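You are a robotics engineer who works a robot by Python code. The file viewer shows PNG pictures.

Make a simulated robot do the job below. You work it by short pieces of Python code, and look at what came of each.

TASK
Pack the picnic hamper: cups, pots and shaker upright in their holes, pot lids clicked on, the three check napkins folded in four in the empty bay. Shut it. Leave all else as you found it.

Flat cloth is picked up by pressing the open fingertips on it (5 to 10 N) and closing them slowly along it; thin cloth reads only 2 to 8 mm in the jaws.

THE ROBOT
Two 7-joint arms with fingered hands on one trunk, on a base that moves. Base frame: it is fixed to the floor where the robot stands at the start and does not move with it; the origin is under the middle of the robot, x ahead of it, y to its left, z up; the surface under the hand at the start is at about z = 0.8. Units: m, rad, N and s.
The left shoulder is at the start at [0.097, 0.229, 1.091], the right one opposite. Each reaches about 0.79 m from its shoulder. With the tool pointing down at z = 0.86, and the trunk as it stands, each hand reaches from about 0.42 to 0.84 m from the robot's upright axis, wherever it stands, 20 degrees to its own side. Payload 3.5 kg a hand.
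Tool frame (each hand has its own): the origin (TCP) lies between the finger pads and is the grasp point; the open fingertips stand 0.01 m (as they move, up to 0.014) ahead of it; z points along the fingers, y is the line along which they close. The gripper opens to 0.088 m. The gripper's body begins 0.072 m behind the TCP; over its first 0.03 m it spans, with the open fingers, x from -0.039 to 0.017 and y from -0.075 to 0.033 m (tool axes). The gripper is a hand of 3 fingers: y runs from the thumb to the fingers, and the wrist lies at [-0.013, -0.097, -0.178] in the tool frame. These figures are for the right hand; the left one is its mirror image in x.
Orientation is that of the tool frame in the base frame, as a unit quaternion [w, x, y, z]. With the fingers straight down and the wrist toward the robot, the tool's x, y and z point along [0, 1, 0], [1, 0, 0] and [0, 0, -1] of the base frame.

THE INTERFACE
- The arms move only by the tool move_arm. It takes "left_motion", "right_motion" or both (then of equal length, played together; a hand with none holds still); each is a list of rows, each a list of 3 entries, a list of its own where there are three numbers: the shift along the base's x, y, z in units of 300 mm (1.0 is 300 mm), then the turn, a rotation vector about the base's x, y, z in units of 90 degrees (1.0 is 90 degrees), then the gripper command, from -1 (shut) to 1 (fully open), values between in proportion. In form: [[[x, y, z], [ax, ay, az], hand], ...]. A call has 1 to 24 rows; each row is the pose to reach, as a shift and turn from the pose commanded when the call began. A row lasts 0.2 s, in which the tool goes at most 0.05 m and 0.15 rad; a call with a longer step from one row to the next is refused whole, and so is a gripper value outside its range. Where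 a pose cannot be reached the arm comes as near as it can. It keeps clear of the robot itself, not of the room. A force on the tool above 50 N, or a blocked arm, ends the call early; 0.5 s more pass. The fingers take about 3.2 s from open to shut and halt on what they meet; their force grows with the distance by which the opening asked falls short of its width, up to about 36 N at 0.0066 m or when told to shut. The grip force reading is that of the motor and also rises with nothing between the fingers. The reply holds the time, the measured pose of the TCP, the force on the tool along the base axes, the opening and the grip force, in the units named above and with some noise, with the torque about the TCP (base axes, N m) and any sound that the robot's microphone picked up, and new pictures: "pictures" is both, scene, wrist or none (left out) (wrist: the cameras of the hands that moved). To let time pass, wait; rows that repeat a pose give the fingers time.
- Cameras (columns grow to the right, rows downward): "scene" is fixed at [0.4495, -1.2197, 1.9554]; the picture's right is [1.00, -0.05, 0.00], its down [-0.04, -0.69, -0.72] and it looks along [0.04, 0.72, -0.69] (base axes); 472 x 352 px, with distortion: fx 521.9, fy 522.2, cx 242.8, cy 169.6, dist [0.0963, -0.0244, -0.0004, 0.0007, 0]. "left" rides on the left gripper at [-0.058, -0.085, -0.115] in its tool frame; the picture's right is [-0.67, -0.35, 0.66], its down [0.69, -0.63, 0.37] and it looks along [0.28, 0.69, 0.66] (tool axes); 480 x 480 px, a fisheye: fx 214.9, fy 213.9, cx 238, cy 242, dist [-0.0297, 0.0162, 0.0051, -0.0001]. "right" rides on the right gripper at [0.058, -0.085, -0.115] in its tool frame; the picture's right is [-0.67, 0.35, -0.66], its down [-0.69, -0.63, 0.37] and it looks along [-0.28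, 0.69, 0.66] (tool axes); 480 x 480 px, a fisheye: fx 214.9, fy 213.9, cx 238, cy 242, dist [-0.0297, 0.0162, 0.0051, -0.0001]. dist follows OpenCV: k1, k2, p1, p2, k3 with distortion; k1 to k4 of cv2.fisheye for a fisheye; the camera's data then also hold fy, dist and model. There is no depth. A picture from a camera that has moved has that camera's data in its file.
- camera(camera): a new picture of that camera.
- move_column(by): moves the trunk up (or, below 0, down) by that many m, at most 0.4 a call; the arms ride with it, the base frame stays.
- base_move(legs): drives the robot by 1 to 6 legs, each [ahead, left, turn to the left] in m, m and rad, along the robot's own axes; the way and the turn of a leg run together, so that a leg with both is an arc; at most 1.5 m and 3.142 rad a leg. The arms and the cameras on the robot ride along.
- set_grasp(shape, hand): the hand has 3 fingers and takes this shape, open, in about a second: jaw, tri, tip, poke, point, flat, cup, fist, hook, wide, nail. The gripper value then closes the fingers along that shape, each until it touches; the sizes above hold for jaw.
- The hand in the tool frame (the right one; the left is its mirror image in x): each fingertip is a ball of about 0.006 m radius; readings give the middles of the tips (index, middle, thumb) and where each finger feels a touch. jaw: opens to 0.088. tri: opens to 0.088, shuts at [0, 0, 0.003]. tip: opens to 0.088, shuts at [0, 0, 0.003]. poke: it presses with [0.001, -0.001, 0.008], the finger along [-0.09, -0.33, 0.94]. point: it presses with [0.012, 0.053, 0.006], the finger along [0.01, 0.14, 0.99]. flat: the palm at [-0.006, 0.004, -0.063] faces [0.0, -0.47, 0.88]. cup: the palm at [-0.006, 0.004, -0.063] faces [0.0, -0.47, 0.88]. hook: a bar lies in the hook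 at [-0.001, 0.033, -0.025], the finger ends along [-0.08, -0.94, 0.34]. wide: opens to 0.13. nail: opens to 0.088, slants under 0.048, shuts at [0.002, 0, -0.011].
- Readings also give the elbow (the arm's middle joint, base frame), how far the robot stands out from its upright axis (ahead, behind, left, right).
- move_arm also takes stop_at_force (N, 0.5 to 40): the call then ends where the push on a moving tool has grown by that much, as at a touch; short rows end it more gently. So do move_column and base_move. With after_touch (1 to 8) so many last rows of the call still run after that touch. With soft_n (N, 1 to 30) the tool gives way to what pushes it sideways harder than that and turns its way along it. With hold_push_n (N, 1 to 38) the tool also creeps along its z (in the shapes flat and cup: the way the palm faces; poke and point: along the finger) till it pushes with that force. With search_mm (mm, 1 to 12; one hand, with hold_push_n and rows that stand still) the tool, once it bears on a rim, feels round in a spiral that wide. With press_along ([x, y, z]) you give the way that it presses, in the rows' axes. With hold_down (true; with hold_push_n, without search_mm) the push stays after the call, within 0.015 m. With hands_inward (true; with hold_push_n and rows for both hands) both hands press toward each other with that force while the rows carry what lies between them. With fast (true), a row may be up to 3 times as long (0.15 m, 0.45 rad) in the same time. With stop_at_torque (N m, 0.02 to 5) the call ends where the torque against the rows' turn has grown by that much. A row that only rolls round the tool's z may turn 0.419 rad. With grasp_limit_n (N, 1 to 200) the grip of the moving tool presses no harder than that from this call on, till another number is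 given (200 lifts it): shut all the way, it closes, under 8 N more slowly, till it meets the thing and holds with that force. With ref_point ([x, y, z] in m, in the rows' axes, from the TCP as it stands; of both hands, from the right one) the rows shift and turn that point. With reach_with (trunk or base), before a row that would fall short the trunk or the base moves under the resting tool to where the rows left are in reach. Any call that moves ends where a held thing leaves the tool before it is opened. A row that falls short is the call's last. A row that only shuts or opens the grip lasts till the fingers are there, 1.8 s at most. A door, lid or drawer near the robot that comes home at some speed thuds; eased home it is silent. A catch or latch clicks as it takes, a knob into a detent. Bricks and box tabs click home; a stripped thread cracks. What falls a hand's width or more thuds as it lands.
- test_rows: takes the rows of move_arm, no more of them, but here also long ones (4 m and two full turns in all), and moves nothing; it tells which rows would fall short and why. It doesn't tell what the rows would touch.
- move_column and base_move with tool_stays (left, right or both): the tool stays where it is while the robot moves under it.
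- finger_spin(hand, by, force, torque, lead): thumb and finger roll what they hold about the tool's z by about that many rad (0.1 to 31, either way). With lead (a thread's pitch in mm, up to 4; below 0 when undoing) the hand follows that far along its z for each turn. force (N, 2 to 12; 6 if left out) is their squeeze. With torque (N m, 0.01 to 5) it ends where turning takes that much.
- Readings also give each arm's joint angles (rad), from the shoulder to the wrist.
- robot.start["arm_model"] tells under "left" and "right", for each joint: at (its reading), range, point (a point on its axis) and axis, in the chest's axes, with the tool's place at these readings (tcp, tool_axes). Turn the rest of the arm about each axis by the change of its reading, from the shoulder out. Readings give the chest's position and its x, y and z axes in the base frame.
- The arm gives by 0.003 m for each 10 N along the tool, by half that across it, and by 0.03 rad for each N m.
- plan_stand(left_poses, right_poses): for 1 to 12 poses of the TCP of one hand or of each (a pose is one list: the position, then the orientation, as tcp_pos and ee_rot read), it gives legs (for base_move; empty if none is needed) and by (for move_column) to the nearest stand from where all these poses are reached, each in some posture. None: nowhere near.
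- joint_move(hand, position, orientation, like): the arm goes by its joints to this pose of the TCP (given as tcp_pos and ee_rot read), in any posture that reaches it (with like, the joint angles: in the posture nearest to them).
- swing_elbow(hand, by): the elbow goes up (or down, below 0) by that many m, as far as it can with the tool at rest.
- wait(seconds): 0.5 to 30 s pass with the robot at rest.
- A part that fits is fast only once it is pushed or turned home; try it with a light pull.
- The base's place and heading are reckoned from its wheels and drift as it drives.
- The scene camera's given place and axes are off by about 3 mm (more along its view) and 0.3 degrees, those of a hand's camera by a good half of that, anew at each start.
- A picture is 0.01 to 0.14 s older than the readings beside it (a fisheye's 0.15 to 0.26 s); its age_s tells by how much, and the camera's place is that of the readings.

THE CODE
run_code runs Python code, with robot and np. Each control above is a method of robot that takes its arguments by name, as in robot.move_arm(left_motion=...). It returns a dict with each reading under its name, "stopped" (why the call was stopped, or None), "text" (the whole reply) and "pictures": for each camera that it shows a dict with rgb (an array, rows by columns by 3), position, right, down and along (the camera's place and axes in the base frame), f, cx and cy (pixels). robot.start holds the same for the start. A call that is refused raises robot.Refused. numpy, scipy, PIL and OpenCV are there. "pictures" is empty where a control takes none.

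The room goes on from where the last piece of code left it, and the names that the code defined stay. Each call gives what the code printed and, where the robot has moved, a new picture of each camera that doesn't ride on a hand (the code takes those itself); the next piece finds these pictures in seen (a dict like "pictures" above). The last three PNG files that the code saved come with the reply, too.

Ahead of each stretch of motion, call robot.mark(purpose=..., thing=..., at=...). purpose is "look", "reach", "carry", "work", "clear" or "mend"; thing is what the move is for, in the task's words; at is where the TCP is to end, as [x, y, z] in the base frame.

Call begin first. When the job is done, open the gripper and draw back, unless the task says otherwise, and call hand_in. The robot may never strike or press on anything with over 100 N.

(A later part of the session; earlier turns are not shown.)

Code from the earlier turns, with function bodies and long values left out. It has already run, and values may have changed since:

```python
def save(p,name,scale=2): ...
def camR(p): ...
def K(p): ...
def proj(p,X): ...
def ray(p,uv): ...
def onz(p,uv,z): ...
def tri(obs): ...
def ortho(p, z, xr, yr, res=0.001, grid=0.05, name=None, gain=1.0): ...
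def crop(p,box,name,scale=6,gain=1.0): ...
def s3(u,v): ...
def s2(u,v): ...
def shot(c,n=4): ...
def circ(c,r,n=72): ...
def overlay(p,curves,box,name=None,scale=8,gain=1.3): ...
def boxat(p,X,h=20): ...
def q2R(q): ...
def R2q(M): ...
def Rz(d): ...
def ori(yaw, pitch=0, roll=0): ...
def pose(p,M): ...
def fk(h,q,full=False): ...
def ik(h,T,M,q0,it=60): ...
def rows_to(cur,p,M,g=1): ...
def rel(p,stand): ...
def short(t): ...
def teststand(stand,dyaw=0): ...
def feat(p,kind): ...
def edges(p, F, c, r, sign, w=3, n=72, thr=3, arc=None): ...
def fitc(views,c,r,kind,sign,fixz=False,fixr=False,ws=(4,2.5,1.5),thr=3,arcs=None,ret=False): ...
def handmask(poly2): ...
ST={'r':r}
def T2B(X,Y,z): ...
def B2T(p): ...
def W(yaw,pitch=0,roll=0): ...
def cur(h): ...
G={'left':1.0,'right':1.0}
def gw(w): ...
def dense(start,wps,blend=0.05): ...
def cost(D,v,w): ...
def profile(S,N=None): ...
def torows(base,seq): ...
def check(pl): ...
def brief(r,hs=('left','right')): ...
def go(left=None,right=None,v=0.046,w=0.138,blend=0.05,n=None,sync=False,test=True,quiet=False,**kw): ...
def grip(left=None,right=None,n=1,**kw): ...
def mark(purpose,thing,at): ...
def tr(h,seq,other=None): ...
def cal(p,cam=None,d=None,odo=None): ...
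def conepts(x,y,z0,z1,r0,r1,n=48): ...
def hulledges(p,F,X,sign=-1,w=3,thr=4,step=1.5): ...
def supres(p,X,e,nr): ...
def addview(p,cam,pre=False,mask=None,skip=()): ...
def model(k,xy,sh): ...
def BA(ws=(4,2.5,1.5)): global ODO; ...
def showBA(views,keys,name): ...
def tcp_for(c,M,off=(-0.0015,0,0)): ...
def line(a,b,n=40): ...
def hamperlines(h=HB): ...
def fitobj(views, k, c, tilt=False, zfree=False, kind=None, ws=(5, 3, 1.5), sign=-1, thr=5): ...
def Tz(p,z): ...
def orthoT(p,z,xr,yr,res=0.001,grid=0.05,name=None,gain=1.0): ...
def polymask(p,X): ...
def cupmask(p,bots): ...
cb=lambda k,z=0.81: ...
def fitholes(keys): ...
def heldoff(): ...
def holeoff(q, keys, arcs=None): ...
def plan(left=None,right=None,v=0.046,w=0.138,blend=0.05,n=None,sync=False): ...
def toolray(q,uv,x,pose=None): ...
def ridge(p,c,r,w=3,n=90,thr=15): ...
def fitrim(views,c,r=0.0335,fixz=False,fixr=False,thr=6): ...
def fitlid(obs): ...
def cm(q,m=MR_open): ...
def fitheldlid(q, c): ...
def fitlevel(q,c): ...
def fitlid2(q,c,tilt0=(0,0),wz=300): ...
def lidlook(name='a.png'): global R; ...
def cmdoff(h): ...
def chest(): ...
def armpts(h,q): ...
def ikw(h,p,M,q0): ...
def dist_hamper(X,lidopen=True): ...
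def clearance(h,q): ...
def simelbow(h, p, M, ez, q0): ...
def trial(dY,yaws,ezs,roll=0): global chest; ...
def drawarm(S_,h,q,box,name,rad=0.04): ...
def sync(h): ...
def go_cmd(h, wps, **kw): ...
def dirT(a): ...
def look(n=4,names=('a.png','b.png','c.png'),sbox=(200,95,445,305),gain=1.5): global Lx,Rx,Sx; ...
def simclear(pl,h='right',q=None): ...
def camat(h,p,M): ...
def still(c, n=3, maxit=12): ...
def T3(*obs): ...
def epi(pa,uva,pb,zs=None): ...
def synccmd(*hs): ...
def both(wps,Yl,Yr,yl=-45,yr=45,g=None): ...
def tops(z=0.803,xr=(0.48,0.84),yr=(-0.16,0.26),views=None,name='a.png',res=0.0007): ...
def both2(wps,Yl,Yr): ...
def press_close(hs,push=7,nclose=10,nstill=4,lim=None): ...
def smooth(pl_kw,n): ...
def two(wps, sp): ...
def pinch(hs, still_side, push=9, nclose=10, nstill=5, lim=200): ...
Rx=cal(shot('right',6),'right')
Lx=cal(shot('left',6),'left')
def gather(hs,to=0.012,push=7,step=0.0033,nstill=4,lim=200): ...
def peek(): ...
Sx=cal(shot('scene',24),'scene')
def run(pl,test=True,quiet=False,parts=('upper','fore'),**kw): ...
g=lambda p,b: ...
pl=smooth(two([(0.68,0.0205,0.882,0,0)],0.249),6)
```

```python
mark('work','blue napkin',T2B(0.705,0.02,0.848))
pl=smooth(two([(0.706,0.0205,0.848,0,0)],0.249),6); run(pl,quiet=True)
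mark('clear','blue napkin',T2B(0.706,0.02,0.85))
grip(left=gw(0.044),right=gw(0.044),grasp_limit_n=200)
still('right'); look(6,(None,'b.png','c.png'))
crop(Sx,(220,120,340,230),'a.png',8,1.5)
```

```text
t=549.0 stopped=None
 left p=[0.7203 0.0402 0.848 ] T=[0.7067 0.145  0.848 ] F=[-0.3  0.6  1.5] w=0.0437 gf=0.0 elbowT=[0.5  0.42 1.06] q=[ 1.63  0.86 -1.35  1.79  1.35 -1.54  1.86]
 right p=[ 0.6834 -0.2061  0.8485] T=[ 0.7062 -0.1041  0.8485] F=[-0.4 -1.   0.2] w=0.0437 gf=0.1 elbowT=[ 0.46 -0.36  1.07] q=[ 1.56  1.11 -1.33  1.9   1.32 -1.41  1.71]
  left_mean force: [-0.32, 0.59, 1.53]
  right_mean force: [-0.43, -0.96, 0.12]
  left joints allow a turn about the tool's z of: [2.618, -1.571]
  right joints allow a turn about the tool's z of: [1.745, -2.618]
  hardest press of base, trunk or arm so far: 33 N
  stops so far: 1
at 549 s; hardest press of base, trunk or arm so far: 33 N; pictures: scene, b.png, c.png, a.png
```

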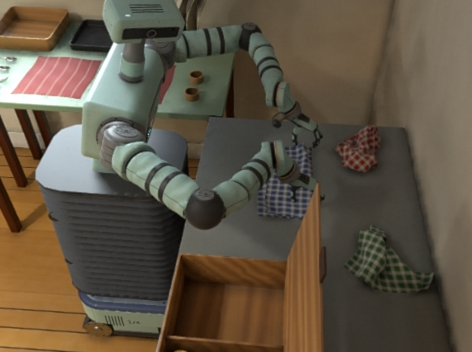

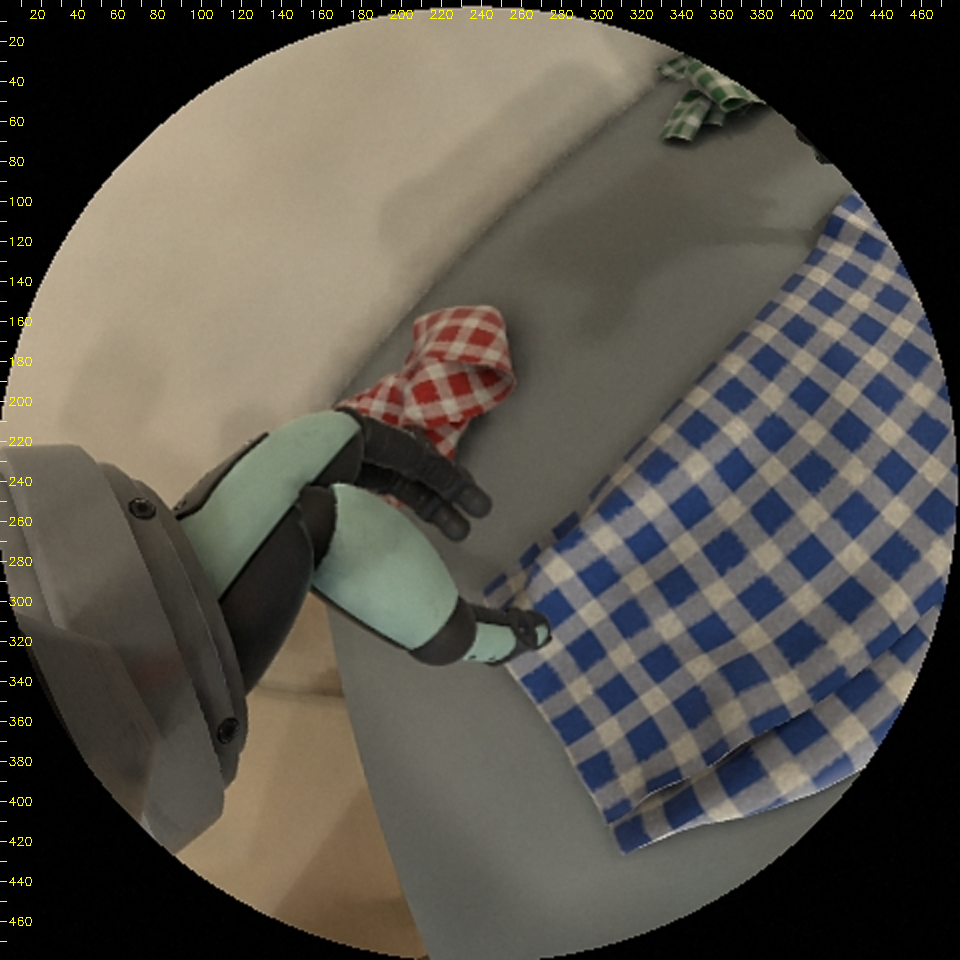

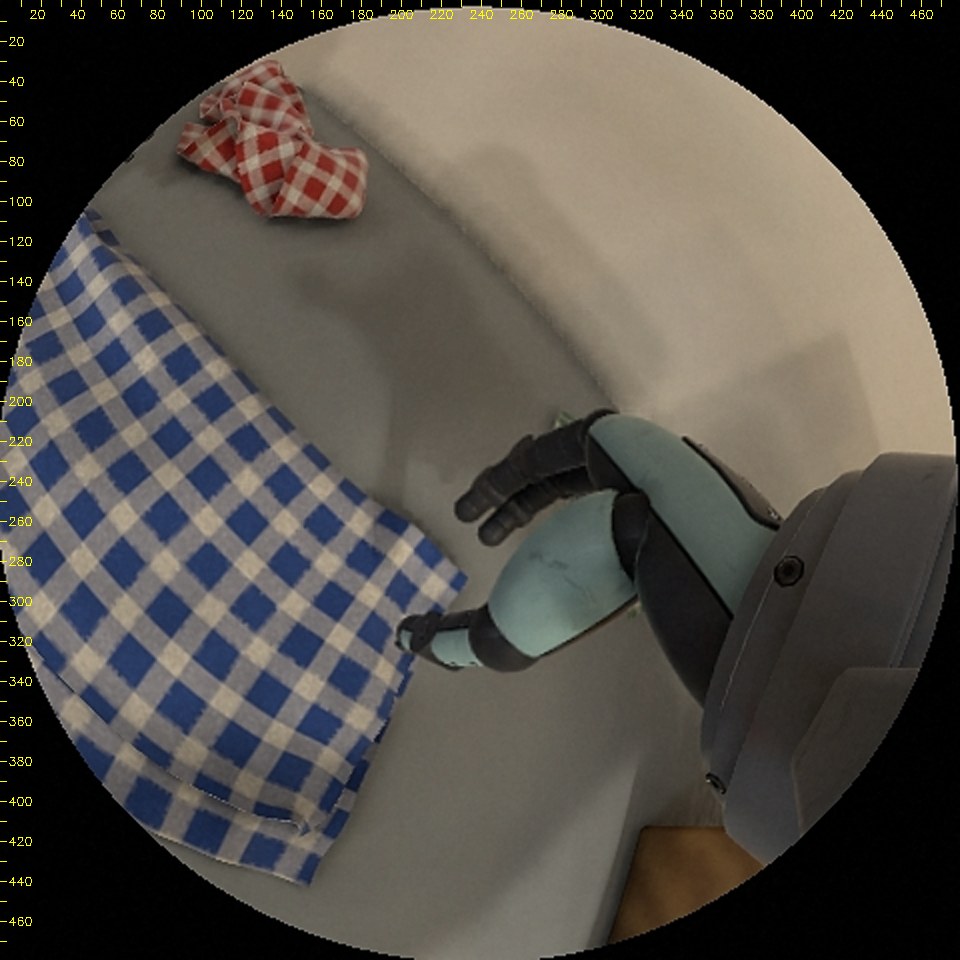

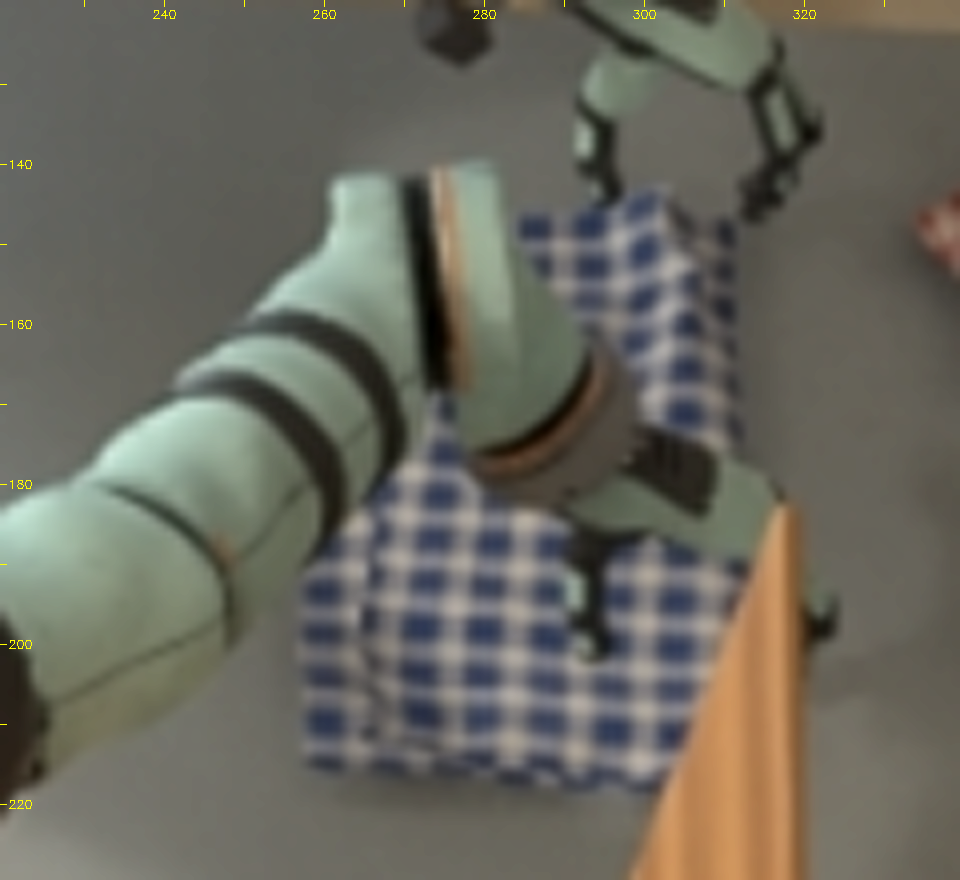

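```python
tops(0.804,(0.54,0.78),(-0.18,0.22),name='c.png',res=0.0005)
orthoT(Sx,0.804,(0.54,0.78),(-0.18,0.22),0.0004,0.02,'a.png',1.6);
crop(Rx,(100,340,220,450),'b.png',8,1.6);
```

```text
at 549 s; hardest press of base, trunk or arm so far: 33 N; pictures: c.png, a.png, b.png
```

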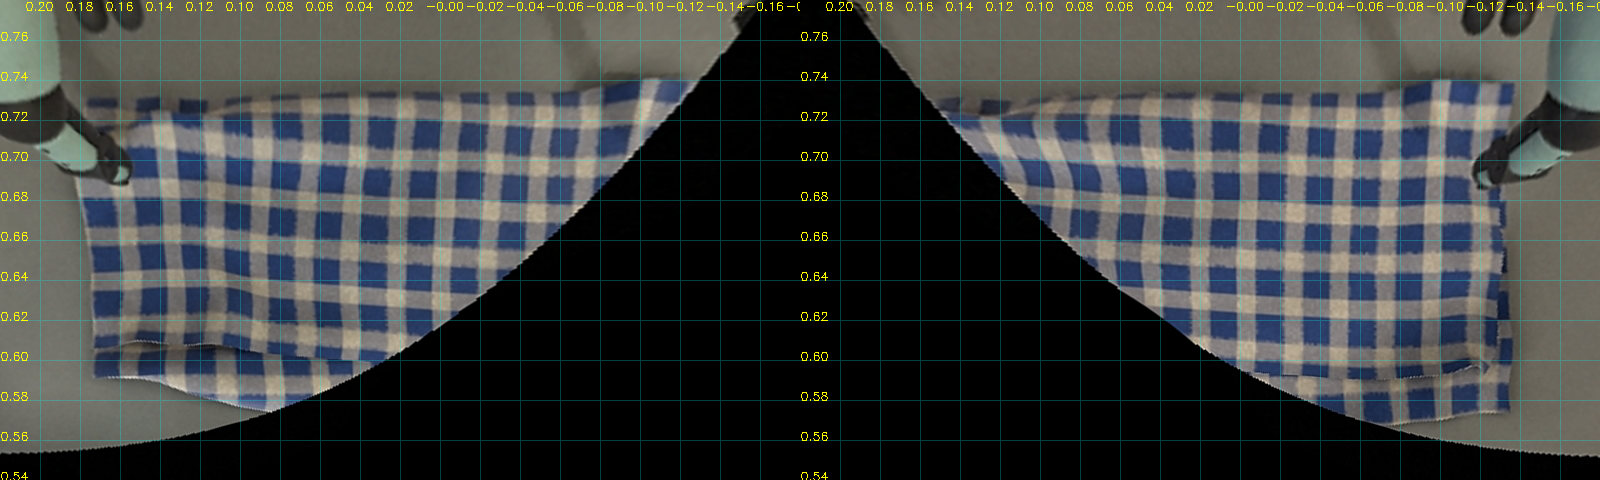

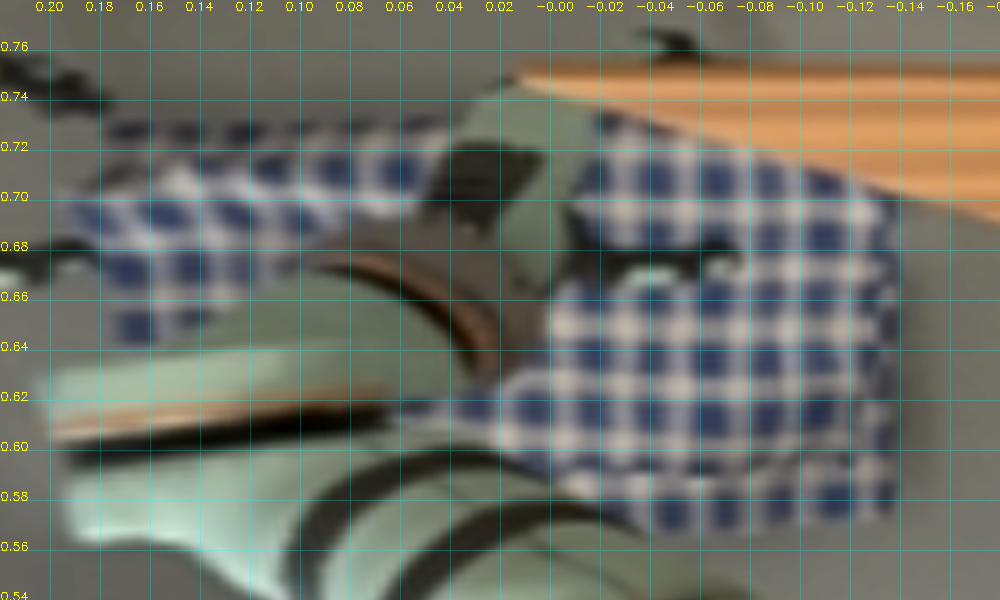

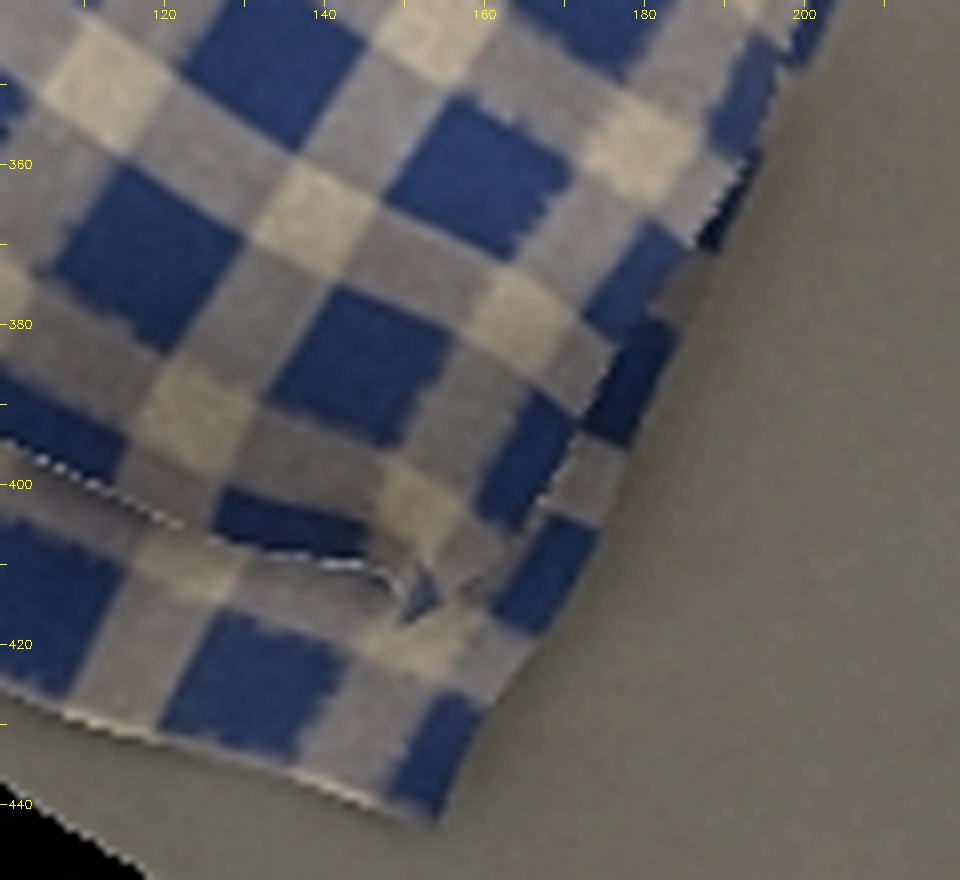

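```python
YM=0.019
g46=gw(0.046)
pl=smooth(dict(left=[(T2B(0.64,0.09,0.862),W(-50,1),g46),(T2B(0.616,YM-0.005,0.828),W(-90,1.5),g46)],
               right=[(T2B(0.715,-0.05,0.862),W(50,1),g46),(T2B(0.713,YM+0.005,0.828),W(90,2.2),g46)]),14)
print(len(pl['left']),check(pl),simclear(pl,'right'))
```

```text
21 [] ((0.076, 'upper'), array([ 1.48,  0.71, -1.1 ,  1.22,  2.25, -1.28, -0.55]))
at 549 s; hardest press of base, trunk or arm so far: 33 N; pictures: scene
```

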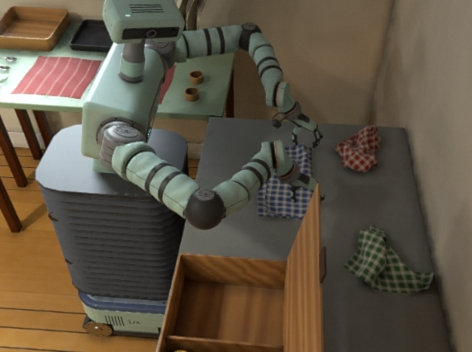

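```python
mark('reach','blue napkin',T2B(0.665,YM,0.828))
run(pl)
still('right'); look(6,(None,'b.png','c.png'))
tops(0.804,(0.54,0.78),(-0.18,0.22),name='a.png',res=0.0005)
```

```text
t=553.6 stopped=None
 left p=[ 0.6108 -0.0758  0.8279] T=[0.6153 0.0142 0.8279] F=[ 0.7 -0.6  1.4] w=0.0444 gf=0.1 elbowT=[0.51 0.38 1.01] q=[ 1.51  0.66 -1.18  1.62  1.92 -1.1  -0.11]
 right p=[ 0.7087 -0.0803  0.8278] T=[0.7128 0.0241 0.8278] F=[ 0.3 -0.1  1.3] w=0.0441 gf=0.0 elbowT=[ 0.5  -0.27  1.01] q=[ 1.47  0.71 -1.08  1.24  2.23 -1.29 -0.53]
  left joints allow a turn about the tool's z of: [1.396, -2.443]
  right joints allow a turn about the tool's z of: [1.396, -0.698]
  hardest press of base, trunk or arm so far: 33 N
  stops so far: 1
at 554 s; hardest press of base, trunk or arm so far: 33 N; pictures: scene, b.png, c.png, a.png
```

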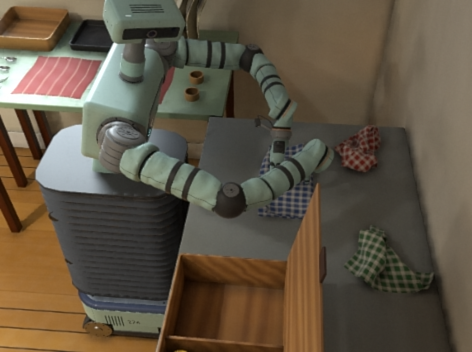

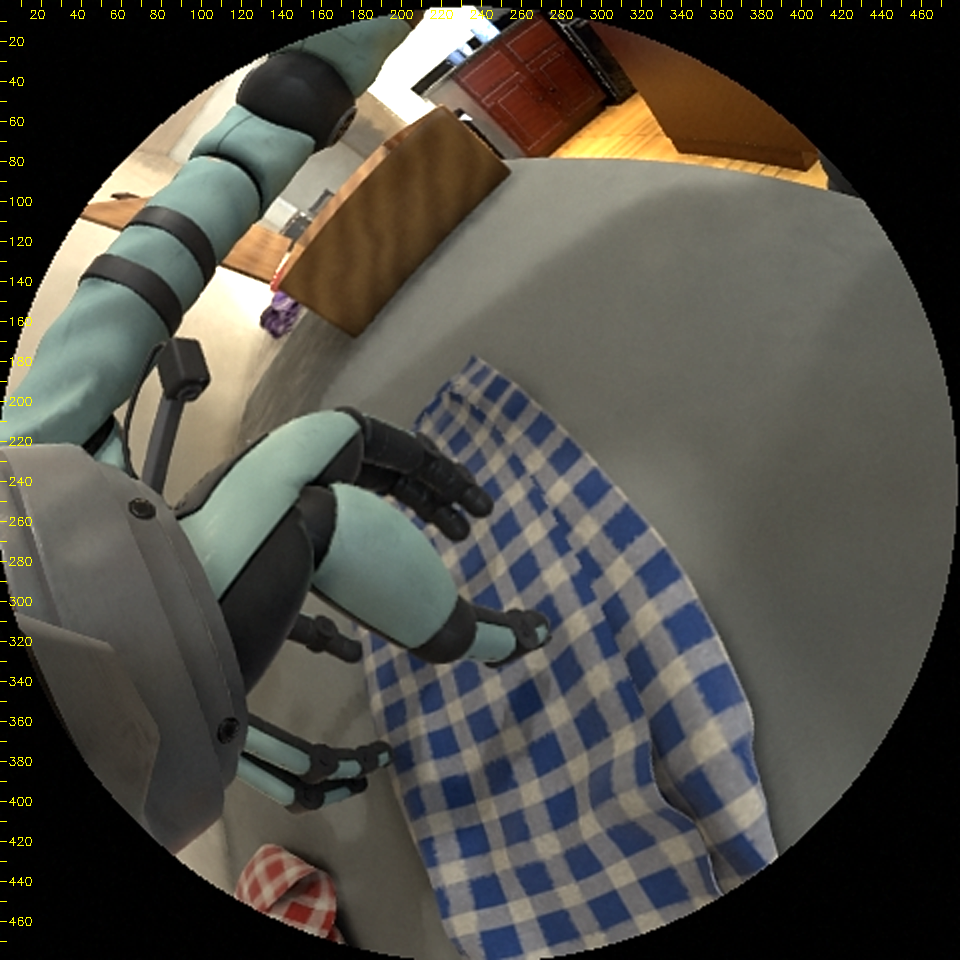

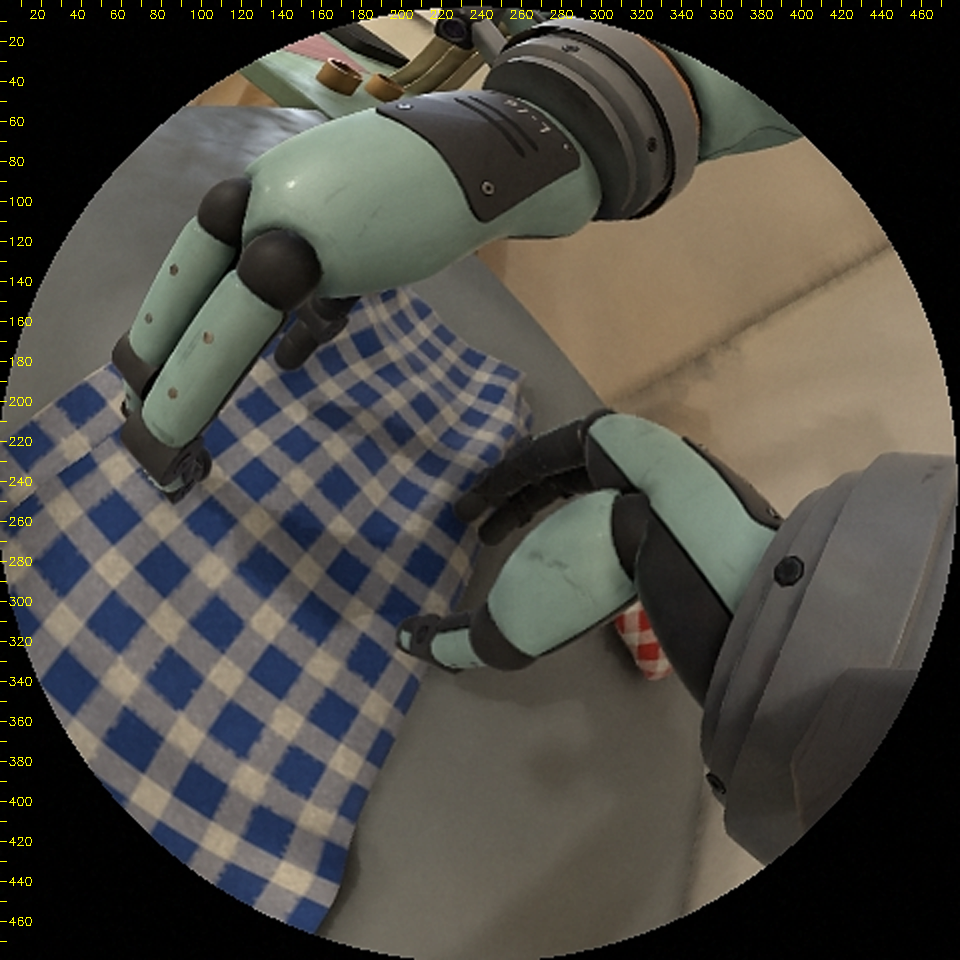

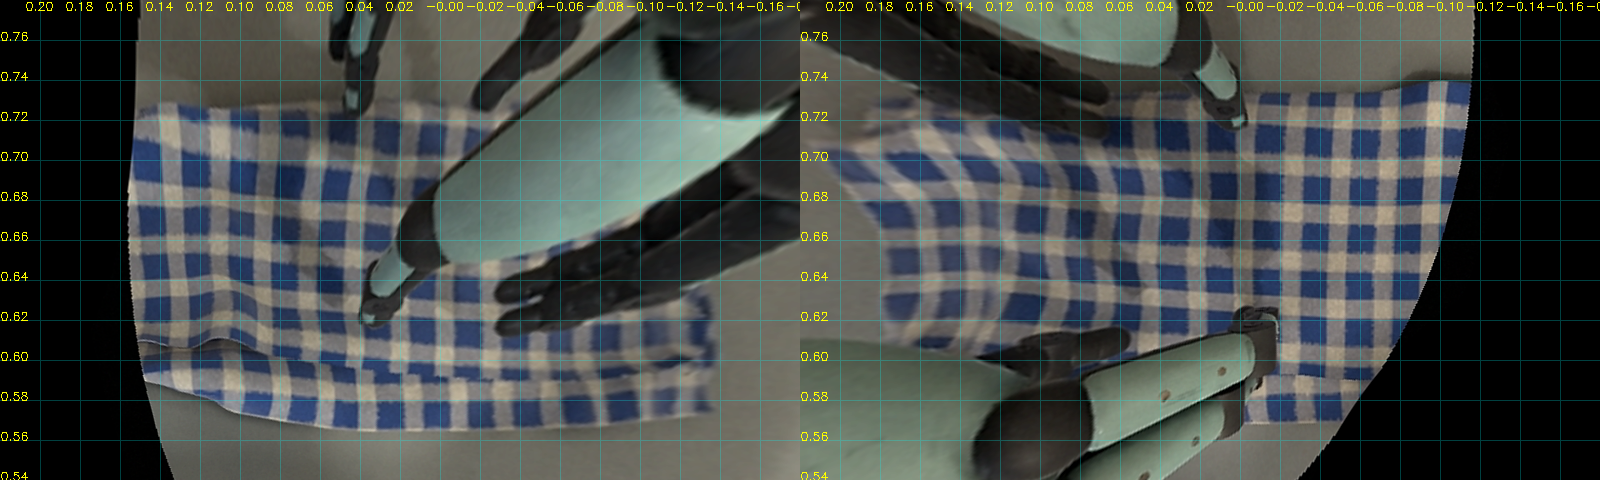

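```python
mark('reach','blue napkin',T2B(0.665,YM,0.812))
pl=smooth(dict(left=[(T2B(0.615,0.016,0.815),W(-90,1.5),g46)],right=[(T2B(0.712,0.024,0.815),W(90,2.2),g46)]),3); run(pl,quiet=True)
mark('work','blue napkin',T2B(0.665,YM,0.811))
r=gather(('left','right'),to=0.02,push=8,nstill=4)
look(4,(None,None,None)); crop(Lx,(130,190,380,440),'b.png',4,1.6); crop(Rx,(40,170,290,420),'c.png',4,1.6)
tops(0.804,(0.54,0.78),(-0.18,0.22),name='a.png',res=0.0005)
```

```text
t=561.2 stopped=None
 left p=[ 0.61   -0.0746  0.8097] T=[0.6144 0.0153 0.8097] F=[-0.7 -0.2 10. ] w=0.0105 gf=1.8 elbowT=[0.5  0.38 1.  ] q=[ 1.47  0.64 -1.19  1.59  1.91 -1.08 -0.14]
 right p=[ 0.7074 -0.0789  0.8093] T=[0.7113 0.0253 0.8093] F=[1.9 1.5 9.9] w=0.0109 gf=1.8 elbowT=[ 0.5  -0.26  1.  ] q=[ 1.44  0.68 -1.08  1.21  2.21 -1.27 -0.56]
  left_mean force: [0.5, -0.65, 6.86]
  right_mean force: [-0.14, 0.77, 6.66]
  left joints allow a turn about the tool's z of: [1.396, -2.094]
  right joints allow a turn about the tool's z of: [1.396, -0.698]
  hardest press of base, trunk or arm so far: 33 N
  stops so far: 1
left [[-0.0044, 0.01, 0.0018], [0.0091, 0.0104, 0.0027], [-0.0013, -0.0053, 0.002]]
right [[0.0057, 0.0101, 0.002], [-0.0087, 0.0101, 0.0015], [0.0008, -0.0047, 0.0013]]
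at 561 s; hardest press of base, trunk or arm so far: 33 N; pictures: scene, b.png, c.png, a.png
```

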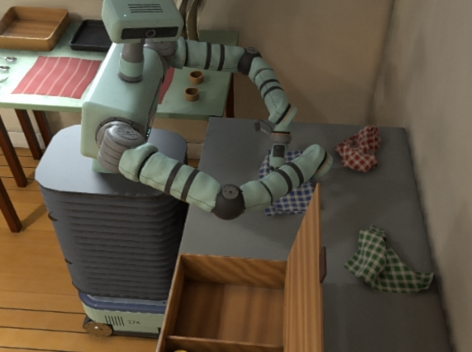

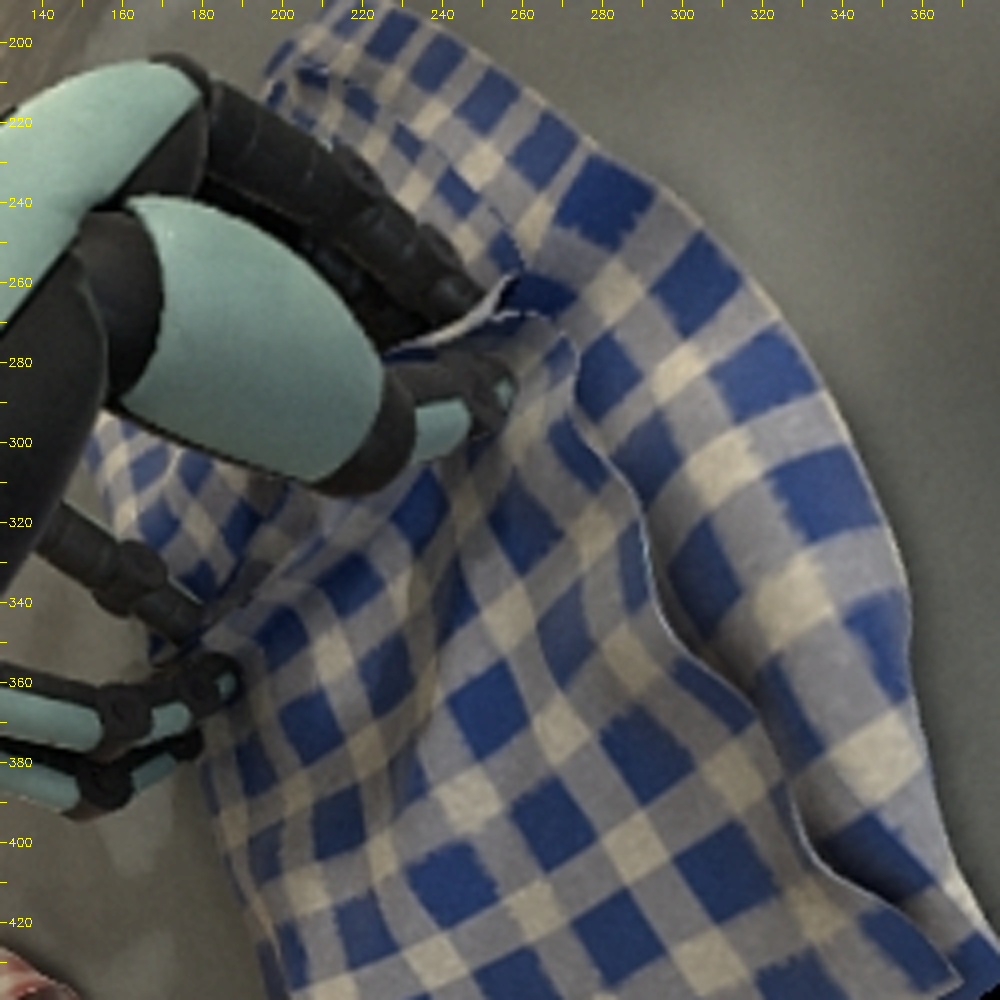

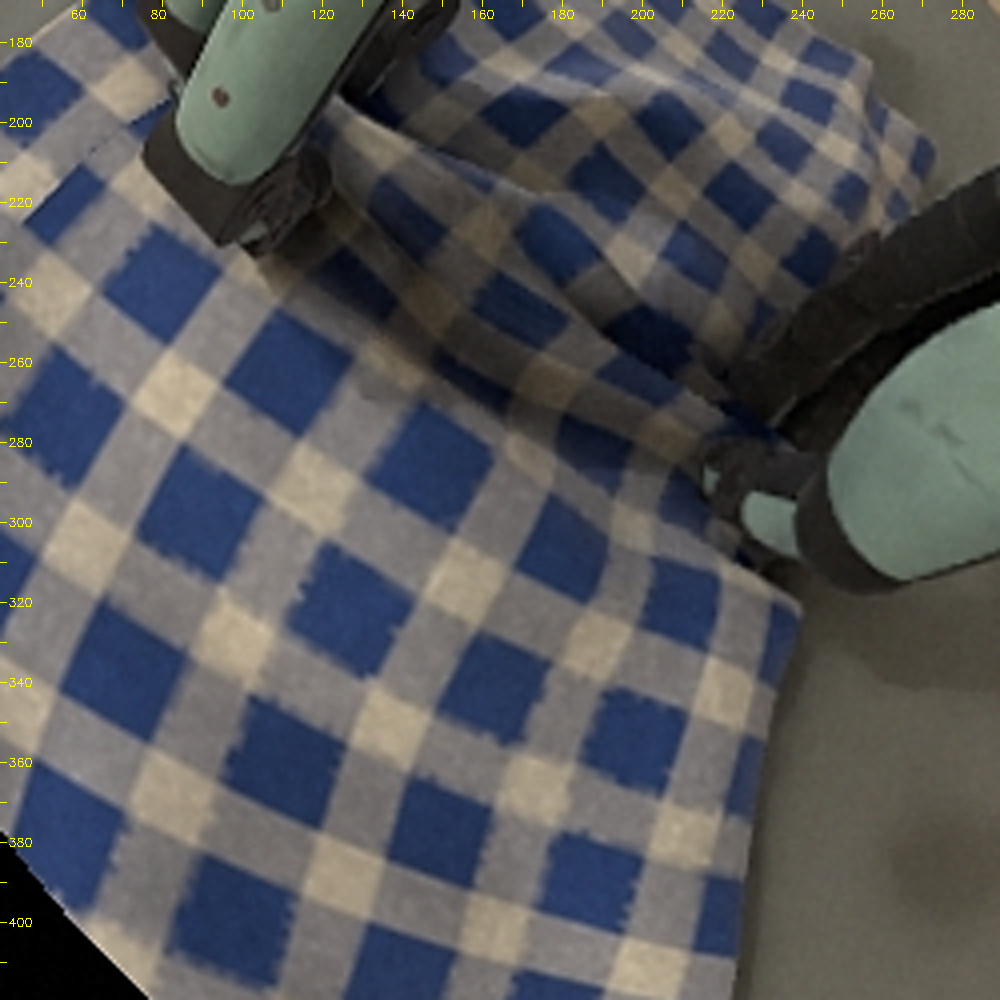

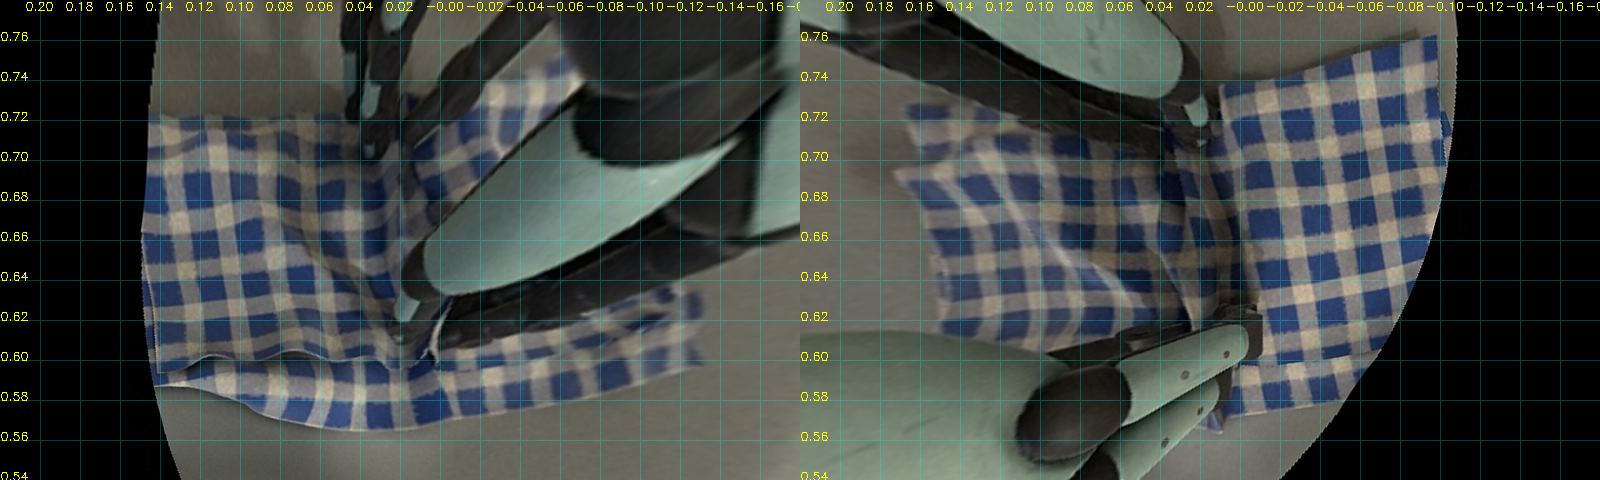

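```python
synccmd('left','right')
def close2(hs,yaws,push=7,pitch=0.5,n=5,lim=20):
    pl={}
    for h in hs:
        p,M=cur(h); M1=W(yaws[h],pitch); g0=G[h]
        pl[h]=[(p,M1,g0)]+[(p,M1,g0+(-1-g0)*(i+1)/n) for i in range(n)]+[(p,M1,-1)]*2
    r=run(pl,test=False,hold_push_n=push,grasp_limit_n=lim)
    for h in hs: print(h,r[h+'_fingertips'])
    return r
r=close2(('left','right'),dict(left=-90,right=90))
look(4,(None,None,None)); crop(Lx,(130,190,380,440),'b.png',4,1.6); crop(Rx,(40,170,290,420),'c.png',4,1.6)
```

```text
t=564.3 stopped=None
 left p=[ 0.6115 -0.0742  0.8097] T=[0.6158 0.0159 0.8097] F=[ 1.5 -0.5  6.7] w=0.0059 gf=19.8 elbowT=[0.5  0.38 1.  ] q=[ 1.48  0.64 -1.2   1.6   1.89 -1.09 -0.12]
 right p=[ 0.7075 -0.0788  0.8098] T=[0.7114 0.0254 0.8098] F=[-1.6  0.3  8. ] w=0.0063 gf=19.9 elbowT=[ 0.5  -0.26  1.  ] q=[ 1.46  0.68 -1.1   1.22  2.19 -1.29 -0.53]
  left_mean force: [-0.46, 0.06, 6.76]
  right_mean force: [-0.21, 0.57, 7.07]
  left joints allow a turn about the tool's z of: [1.222, -2.094]
  right joints allow a turn about the tool's z of: [1.222, -0.698]
  hardest press of base, trunk or arm so far: 33 N
  stops so far: 1
left [[-0.0087, 0.0063, 0.0016], [0.0085, 0.0073, 0.002], [-0.0014, -0.0056, 0.0014]]
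right [[0.0057, 0.0075, 0.0019], [-0.0088, 0.009, 0.0023], [0.0011, -0.0058, 0.001]]
at 564 s; hardest press of base, trunk or arm so far: 33 N; pictures: scene, b.png, c.png
```

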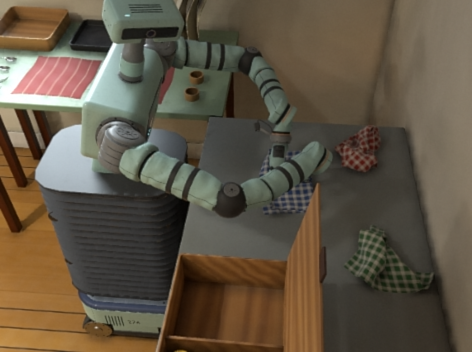

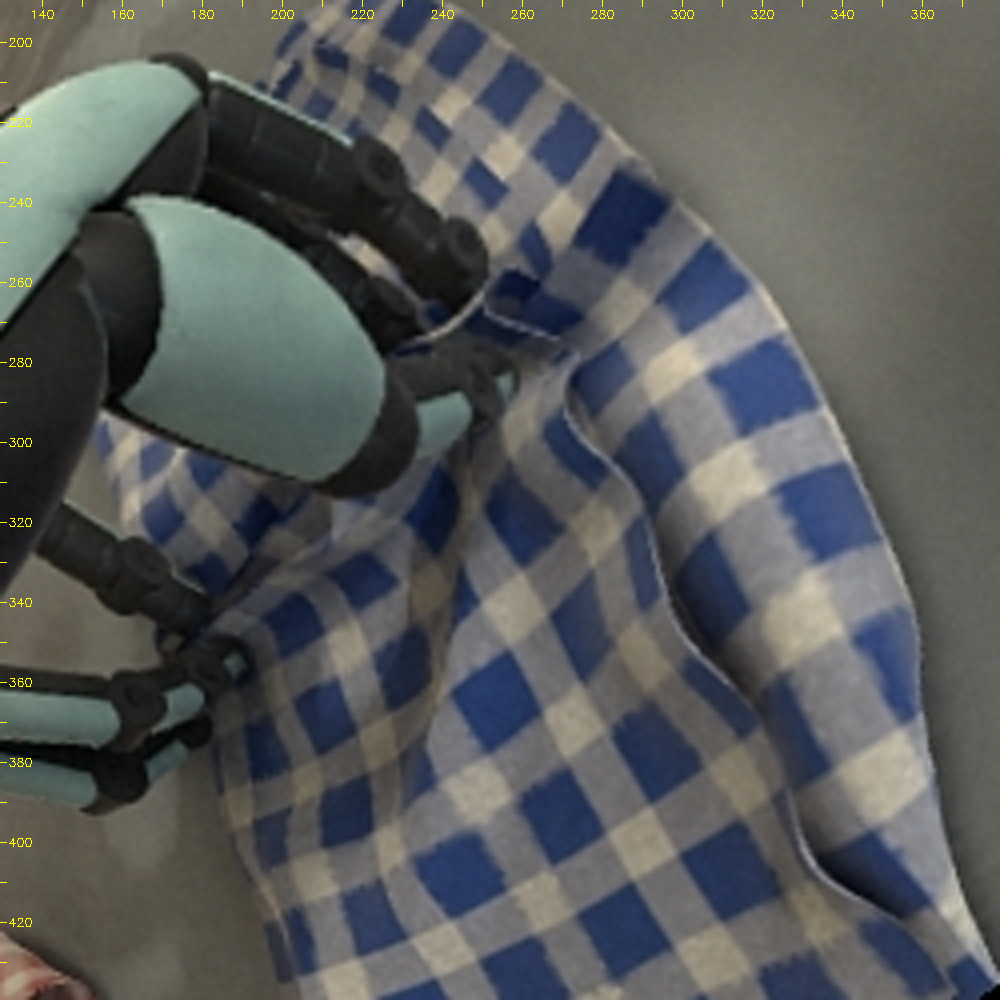

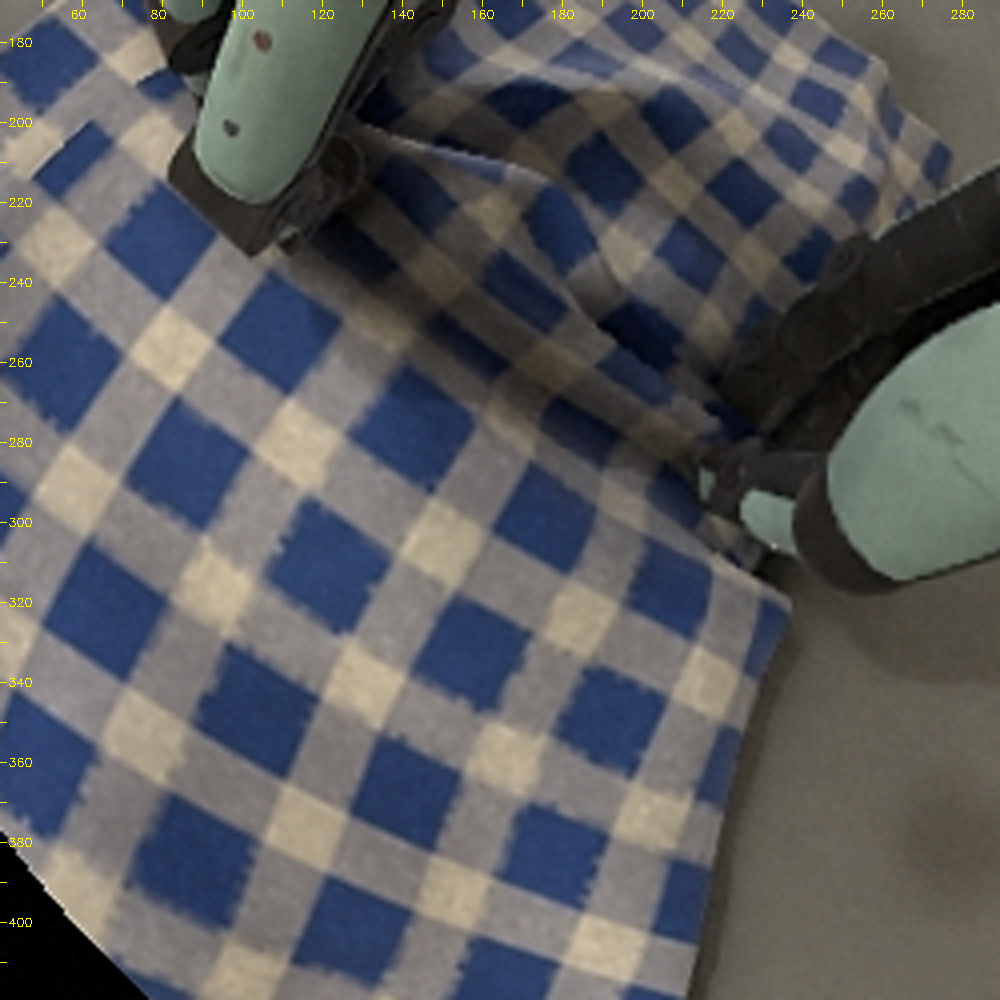

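```python
synccmd('left','right')
def pair(wps,sp,yl=-90,yr=90,pitch=0):
    # (Xmid, Y, z): left hand near, right hand far
    return dict(left=[(T2B(x-sp/2,y,z),W(yl,-pitch)) for x,y,z in wps],right=[(T2B(x+sp/2,y,z),W(yr,pitch)) for x,y,z in wps])
SP=0.097
pl=smooth(pair([(0.664,0.02,0.93),(0.60,0.015,1.06),(0.527,0.01,1.095)],SP),12)
print(len(pl['left']),check(pl))
for h in ('left','right'):
    q=np.array(ST['r'][h+'_joint angles'])
    for p_,M_,_ in pl[h]: q,e=ikw(h,p_,M_,q)
    print(h,q.round(2),B2T(armpts(h,q)[0][3]).round(2))
    for x,y,z in [(0.527,0.01,1.0),(0.527,0.01,0.94),(0.527,-0.05,0.92),(0.527,-0.095,0.87),(0.527,-0.135,0.94)]:
        d=pair([(x,y,z)],SP)[h][0]
        for k in range(3): q,e=ikw(h,d[0],d[1],q)
        print('   ',(x,y,z),q.round(2),B2T(armpts(h,q)[0][3]).round(2),np.round(e,4))
print(ST['r']['text'])
```

```text
14 []
left [ 2.09  0.85 -1.05  1.93  2.4  -1.35  0.45] [0.48 0.38 1.2 ]
    (0.527, 0.01, 1.0) [ 1.92  0.84 -1.14  2.09  2.11 -1.19  0.47] [0.5  0.39 1.15] 0.0
    (0.527, 0.01, 0.94) [ 1.8   0.81 -1.21  2.14  1.91 -1.11  0.49] [0.51 0.39 1.11] 0.0001
    (0.527, -0.05, 0.92) [ 1.83  0.6  -1.27  1.99  1.8  -1.09  0.55] [0.52 0.33 1.1 ] 0.0001
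    (0.527, -0.095, 0.87) [ 1.77  0.42 -1.34  1.84  1.65 -1.04  0.56] [0.52 0.29 1.06] 0.0001
    (0.527, -0.135, 0.94) [ 1.94  0.34 -1.26  1.7   1.85 -1.11  0.54] [0.52 0.25 1.11] 0.0002
right [ 1.93  1.08 -1.01  1.74  2.62 -1.56  0.09] [ 0.47 -0.32  1.17]
    (0.527, 0.01, 1.0) [ 1.72  1.09 -1.04  1.9   2.38 -1.36  0.02] [ 0.47 -0.34  1.12] 0.0
    (0.527, 0.01, 0.94) [ 1.59  1.07 -1.07  1.95  2.23 -1.26 -0.03] [ 0.47 -0.35  1.08] 0.0001
    (0.527, -0.05, 0.92) [ 1.46  1.23 -1.02  1.99  2.29 -1.26 -0.19] [ 0.43 -0.39  1.08] 0.0001
    (0.527, -0.095, 0.87) [ 1.29  1.31 -1.    1.99  2.27 -1.2  -0.38] [ 0.4  -0.41  1.06] 0.0001
    (0.527, -0.135, 0.94) [ 1.37  1.45 -0.93  1.96  2.53 -1.37 -0.41] [ 0.38 -0.43  1.1 ] 0.0002
time: 564.3
left_tcp_pos: [0.6115, -0.0742, 0.8097]
left_ee_rot: [0.005, 0.997, -0.073, 0.003]
left_wrist_force: [1.5, -0.5, 6.7]
left_mean force: [-0.46, 0.06, 6.76]
left_torque: [0.09, -0.18, 0.22]
left_width: 0.0059
left_grip_force: 19.8
left_shape: jaw
left_fingertips: [[-0.0087, 0.0063, 0.0016], [0.0085, 0.0073, 0.002], [-0.0014, -0.0056, 0.0014]]
left_joint angles: [1.48, 0.641, -1.199, 1.599, 1.89, -1.093, -0.122]
left_elbow: [0.554, 0.2979, 1.002]
right_tcp_pos: [0.7075, -0.0788, 0.8098]
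right_ee_rot: [0.001, 0.073, 0.997, 0.003]
right_wrist_force: [-1.6, 0.3, 8.0]
right_mean force: [-0.21, 0.57, 7.07]
right_torque: [-0.11, 0.0, -0.01]
right_width: 0.0063
right_grip_force: 19.9
right_shape: jaw
right_fingertips: [[0.0057, 0.0075, 0.0019], [-0.0088, 0.009, 0.0023], [0.0011, -0.0058, 0.001]]
right_joint angles: [1.461, 0.679, -1.098, 1.216, 2.19, -1.286, -0.527]
right_elbow: [0.46, -0.331, 1.003]
left joints allow a turn about the tool's z of: [1.222, -2.094]
right joints allow a turn about the tool's z of: [1.222, -0.698]
trunk travel left (down, up): [-0.147, 0.307]
robot x, y, heading: [0.1206, 0.0431, -0.14]
stands out: [0.67, 0.25, 0.37, 0.4]
chest position: [0.1691, 0.0377, 1.0637]
chest axes: [[0.9587, -0.1368, -0.2495], [0.1414, 0.99, 0.0003], [0.247, -0.0356, 0.9684]]
hardest press of base, trunk or arm so far: 33 N
stops so far: 1
at 564 s; hardest press of base, trunk or arm so far: 33 N; pictures: scene
```

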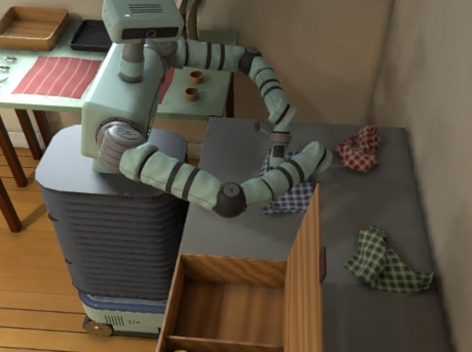

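```python
mark('work','blue napkin',T2B(0.527,0.01,1.095))
pl=smooth(pair([(0.664,0.02,0.93),(0.60,0.015,1.06),(0.527,0.01,1.095)],SP),16)
r=run(pl)
still('scene'); look(6,(None,'b.png','c.png')); crop(Sx,(200,50,330,190),'a.png',7,1.5);
```

```text
t=567.8 stopped=None
 left p=[ 0.4752 -0.0605  1.0954] T=[0.4789 0.0096 1.0954] F=[ 1.4 -0.4  1.5] w=0.0046 gf=19.8 elbowT=[0.48 0.38 1.2 ] q=[ 2.1   0.86 -1.04  1.93  2.41 -1.35  0.46]
 right p=[ 0.5706 -0.0738  1.0953] T=[0.5753 0.0103 1.0953] F=[ 0.9  1.  -0.2] w=0.0024 gf=20.2 elbowT=[ 0.47 -0.32  1.17] q=[ 1.93  1.07 -1.    1.75  2.61 -1.57  0.12]
  left joints allow a turn about the tool's z of: [0.698, -1.047]
  right joints allow a turn about the tool's z of: [1.396, -0.349]
  hardest press of base, trunk or arm so far: 33 N
  stops so far: 1
at 569 s; hardest press of base, trunk or arm so far: 33 N; pictures: scene, b.png, c.png, a.png
```

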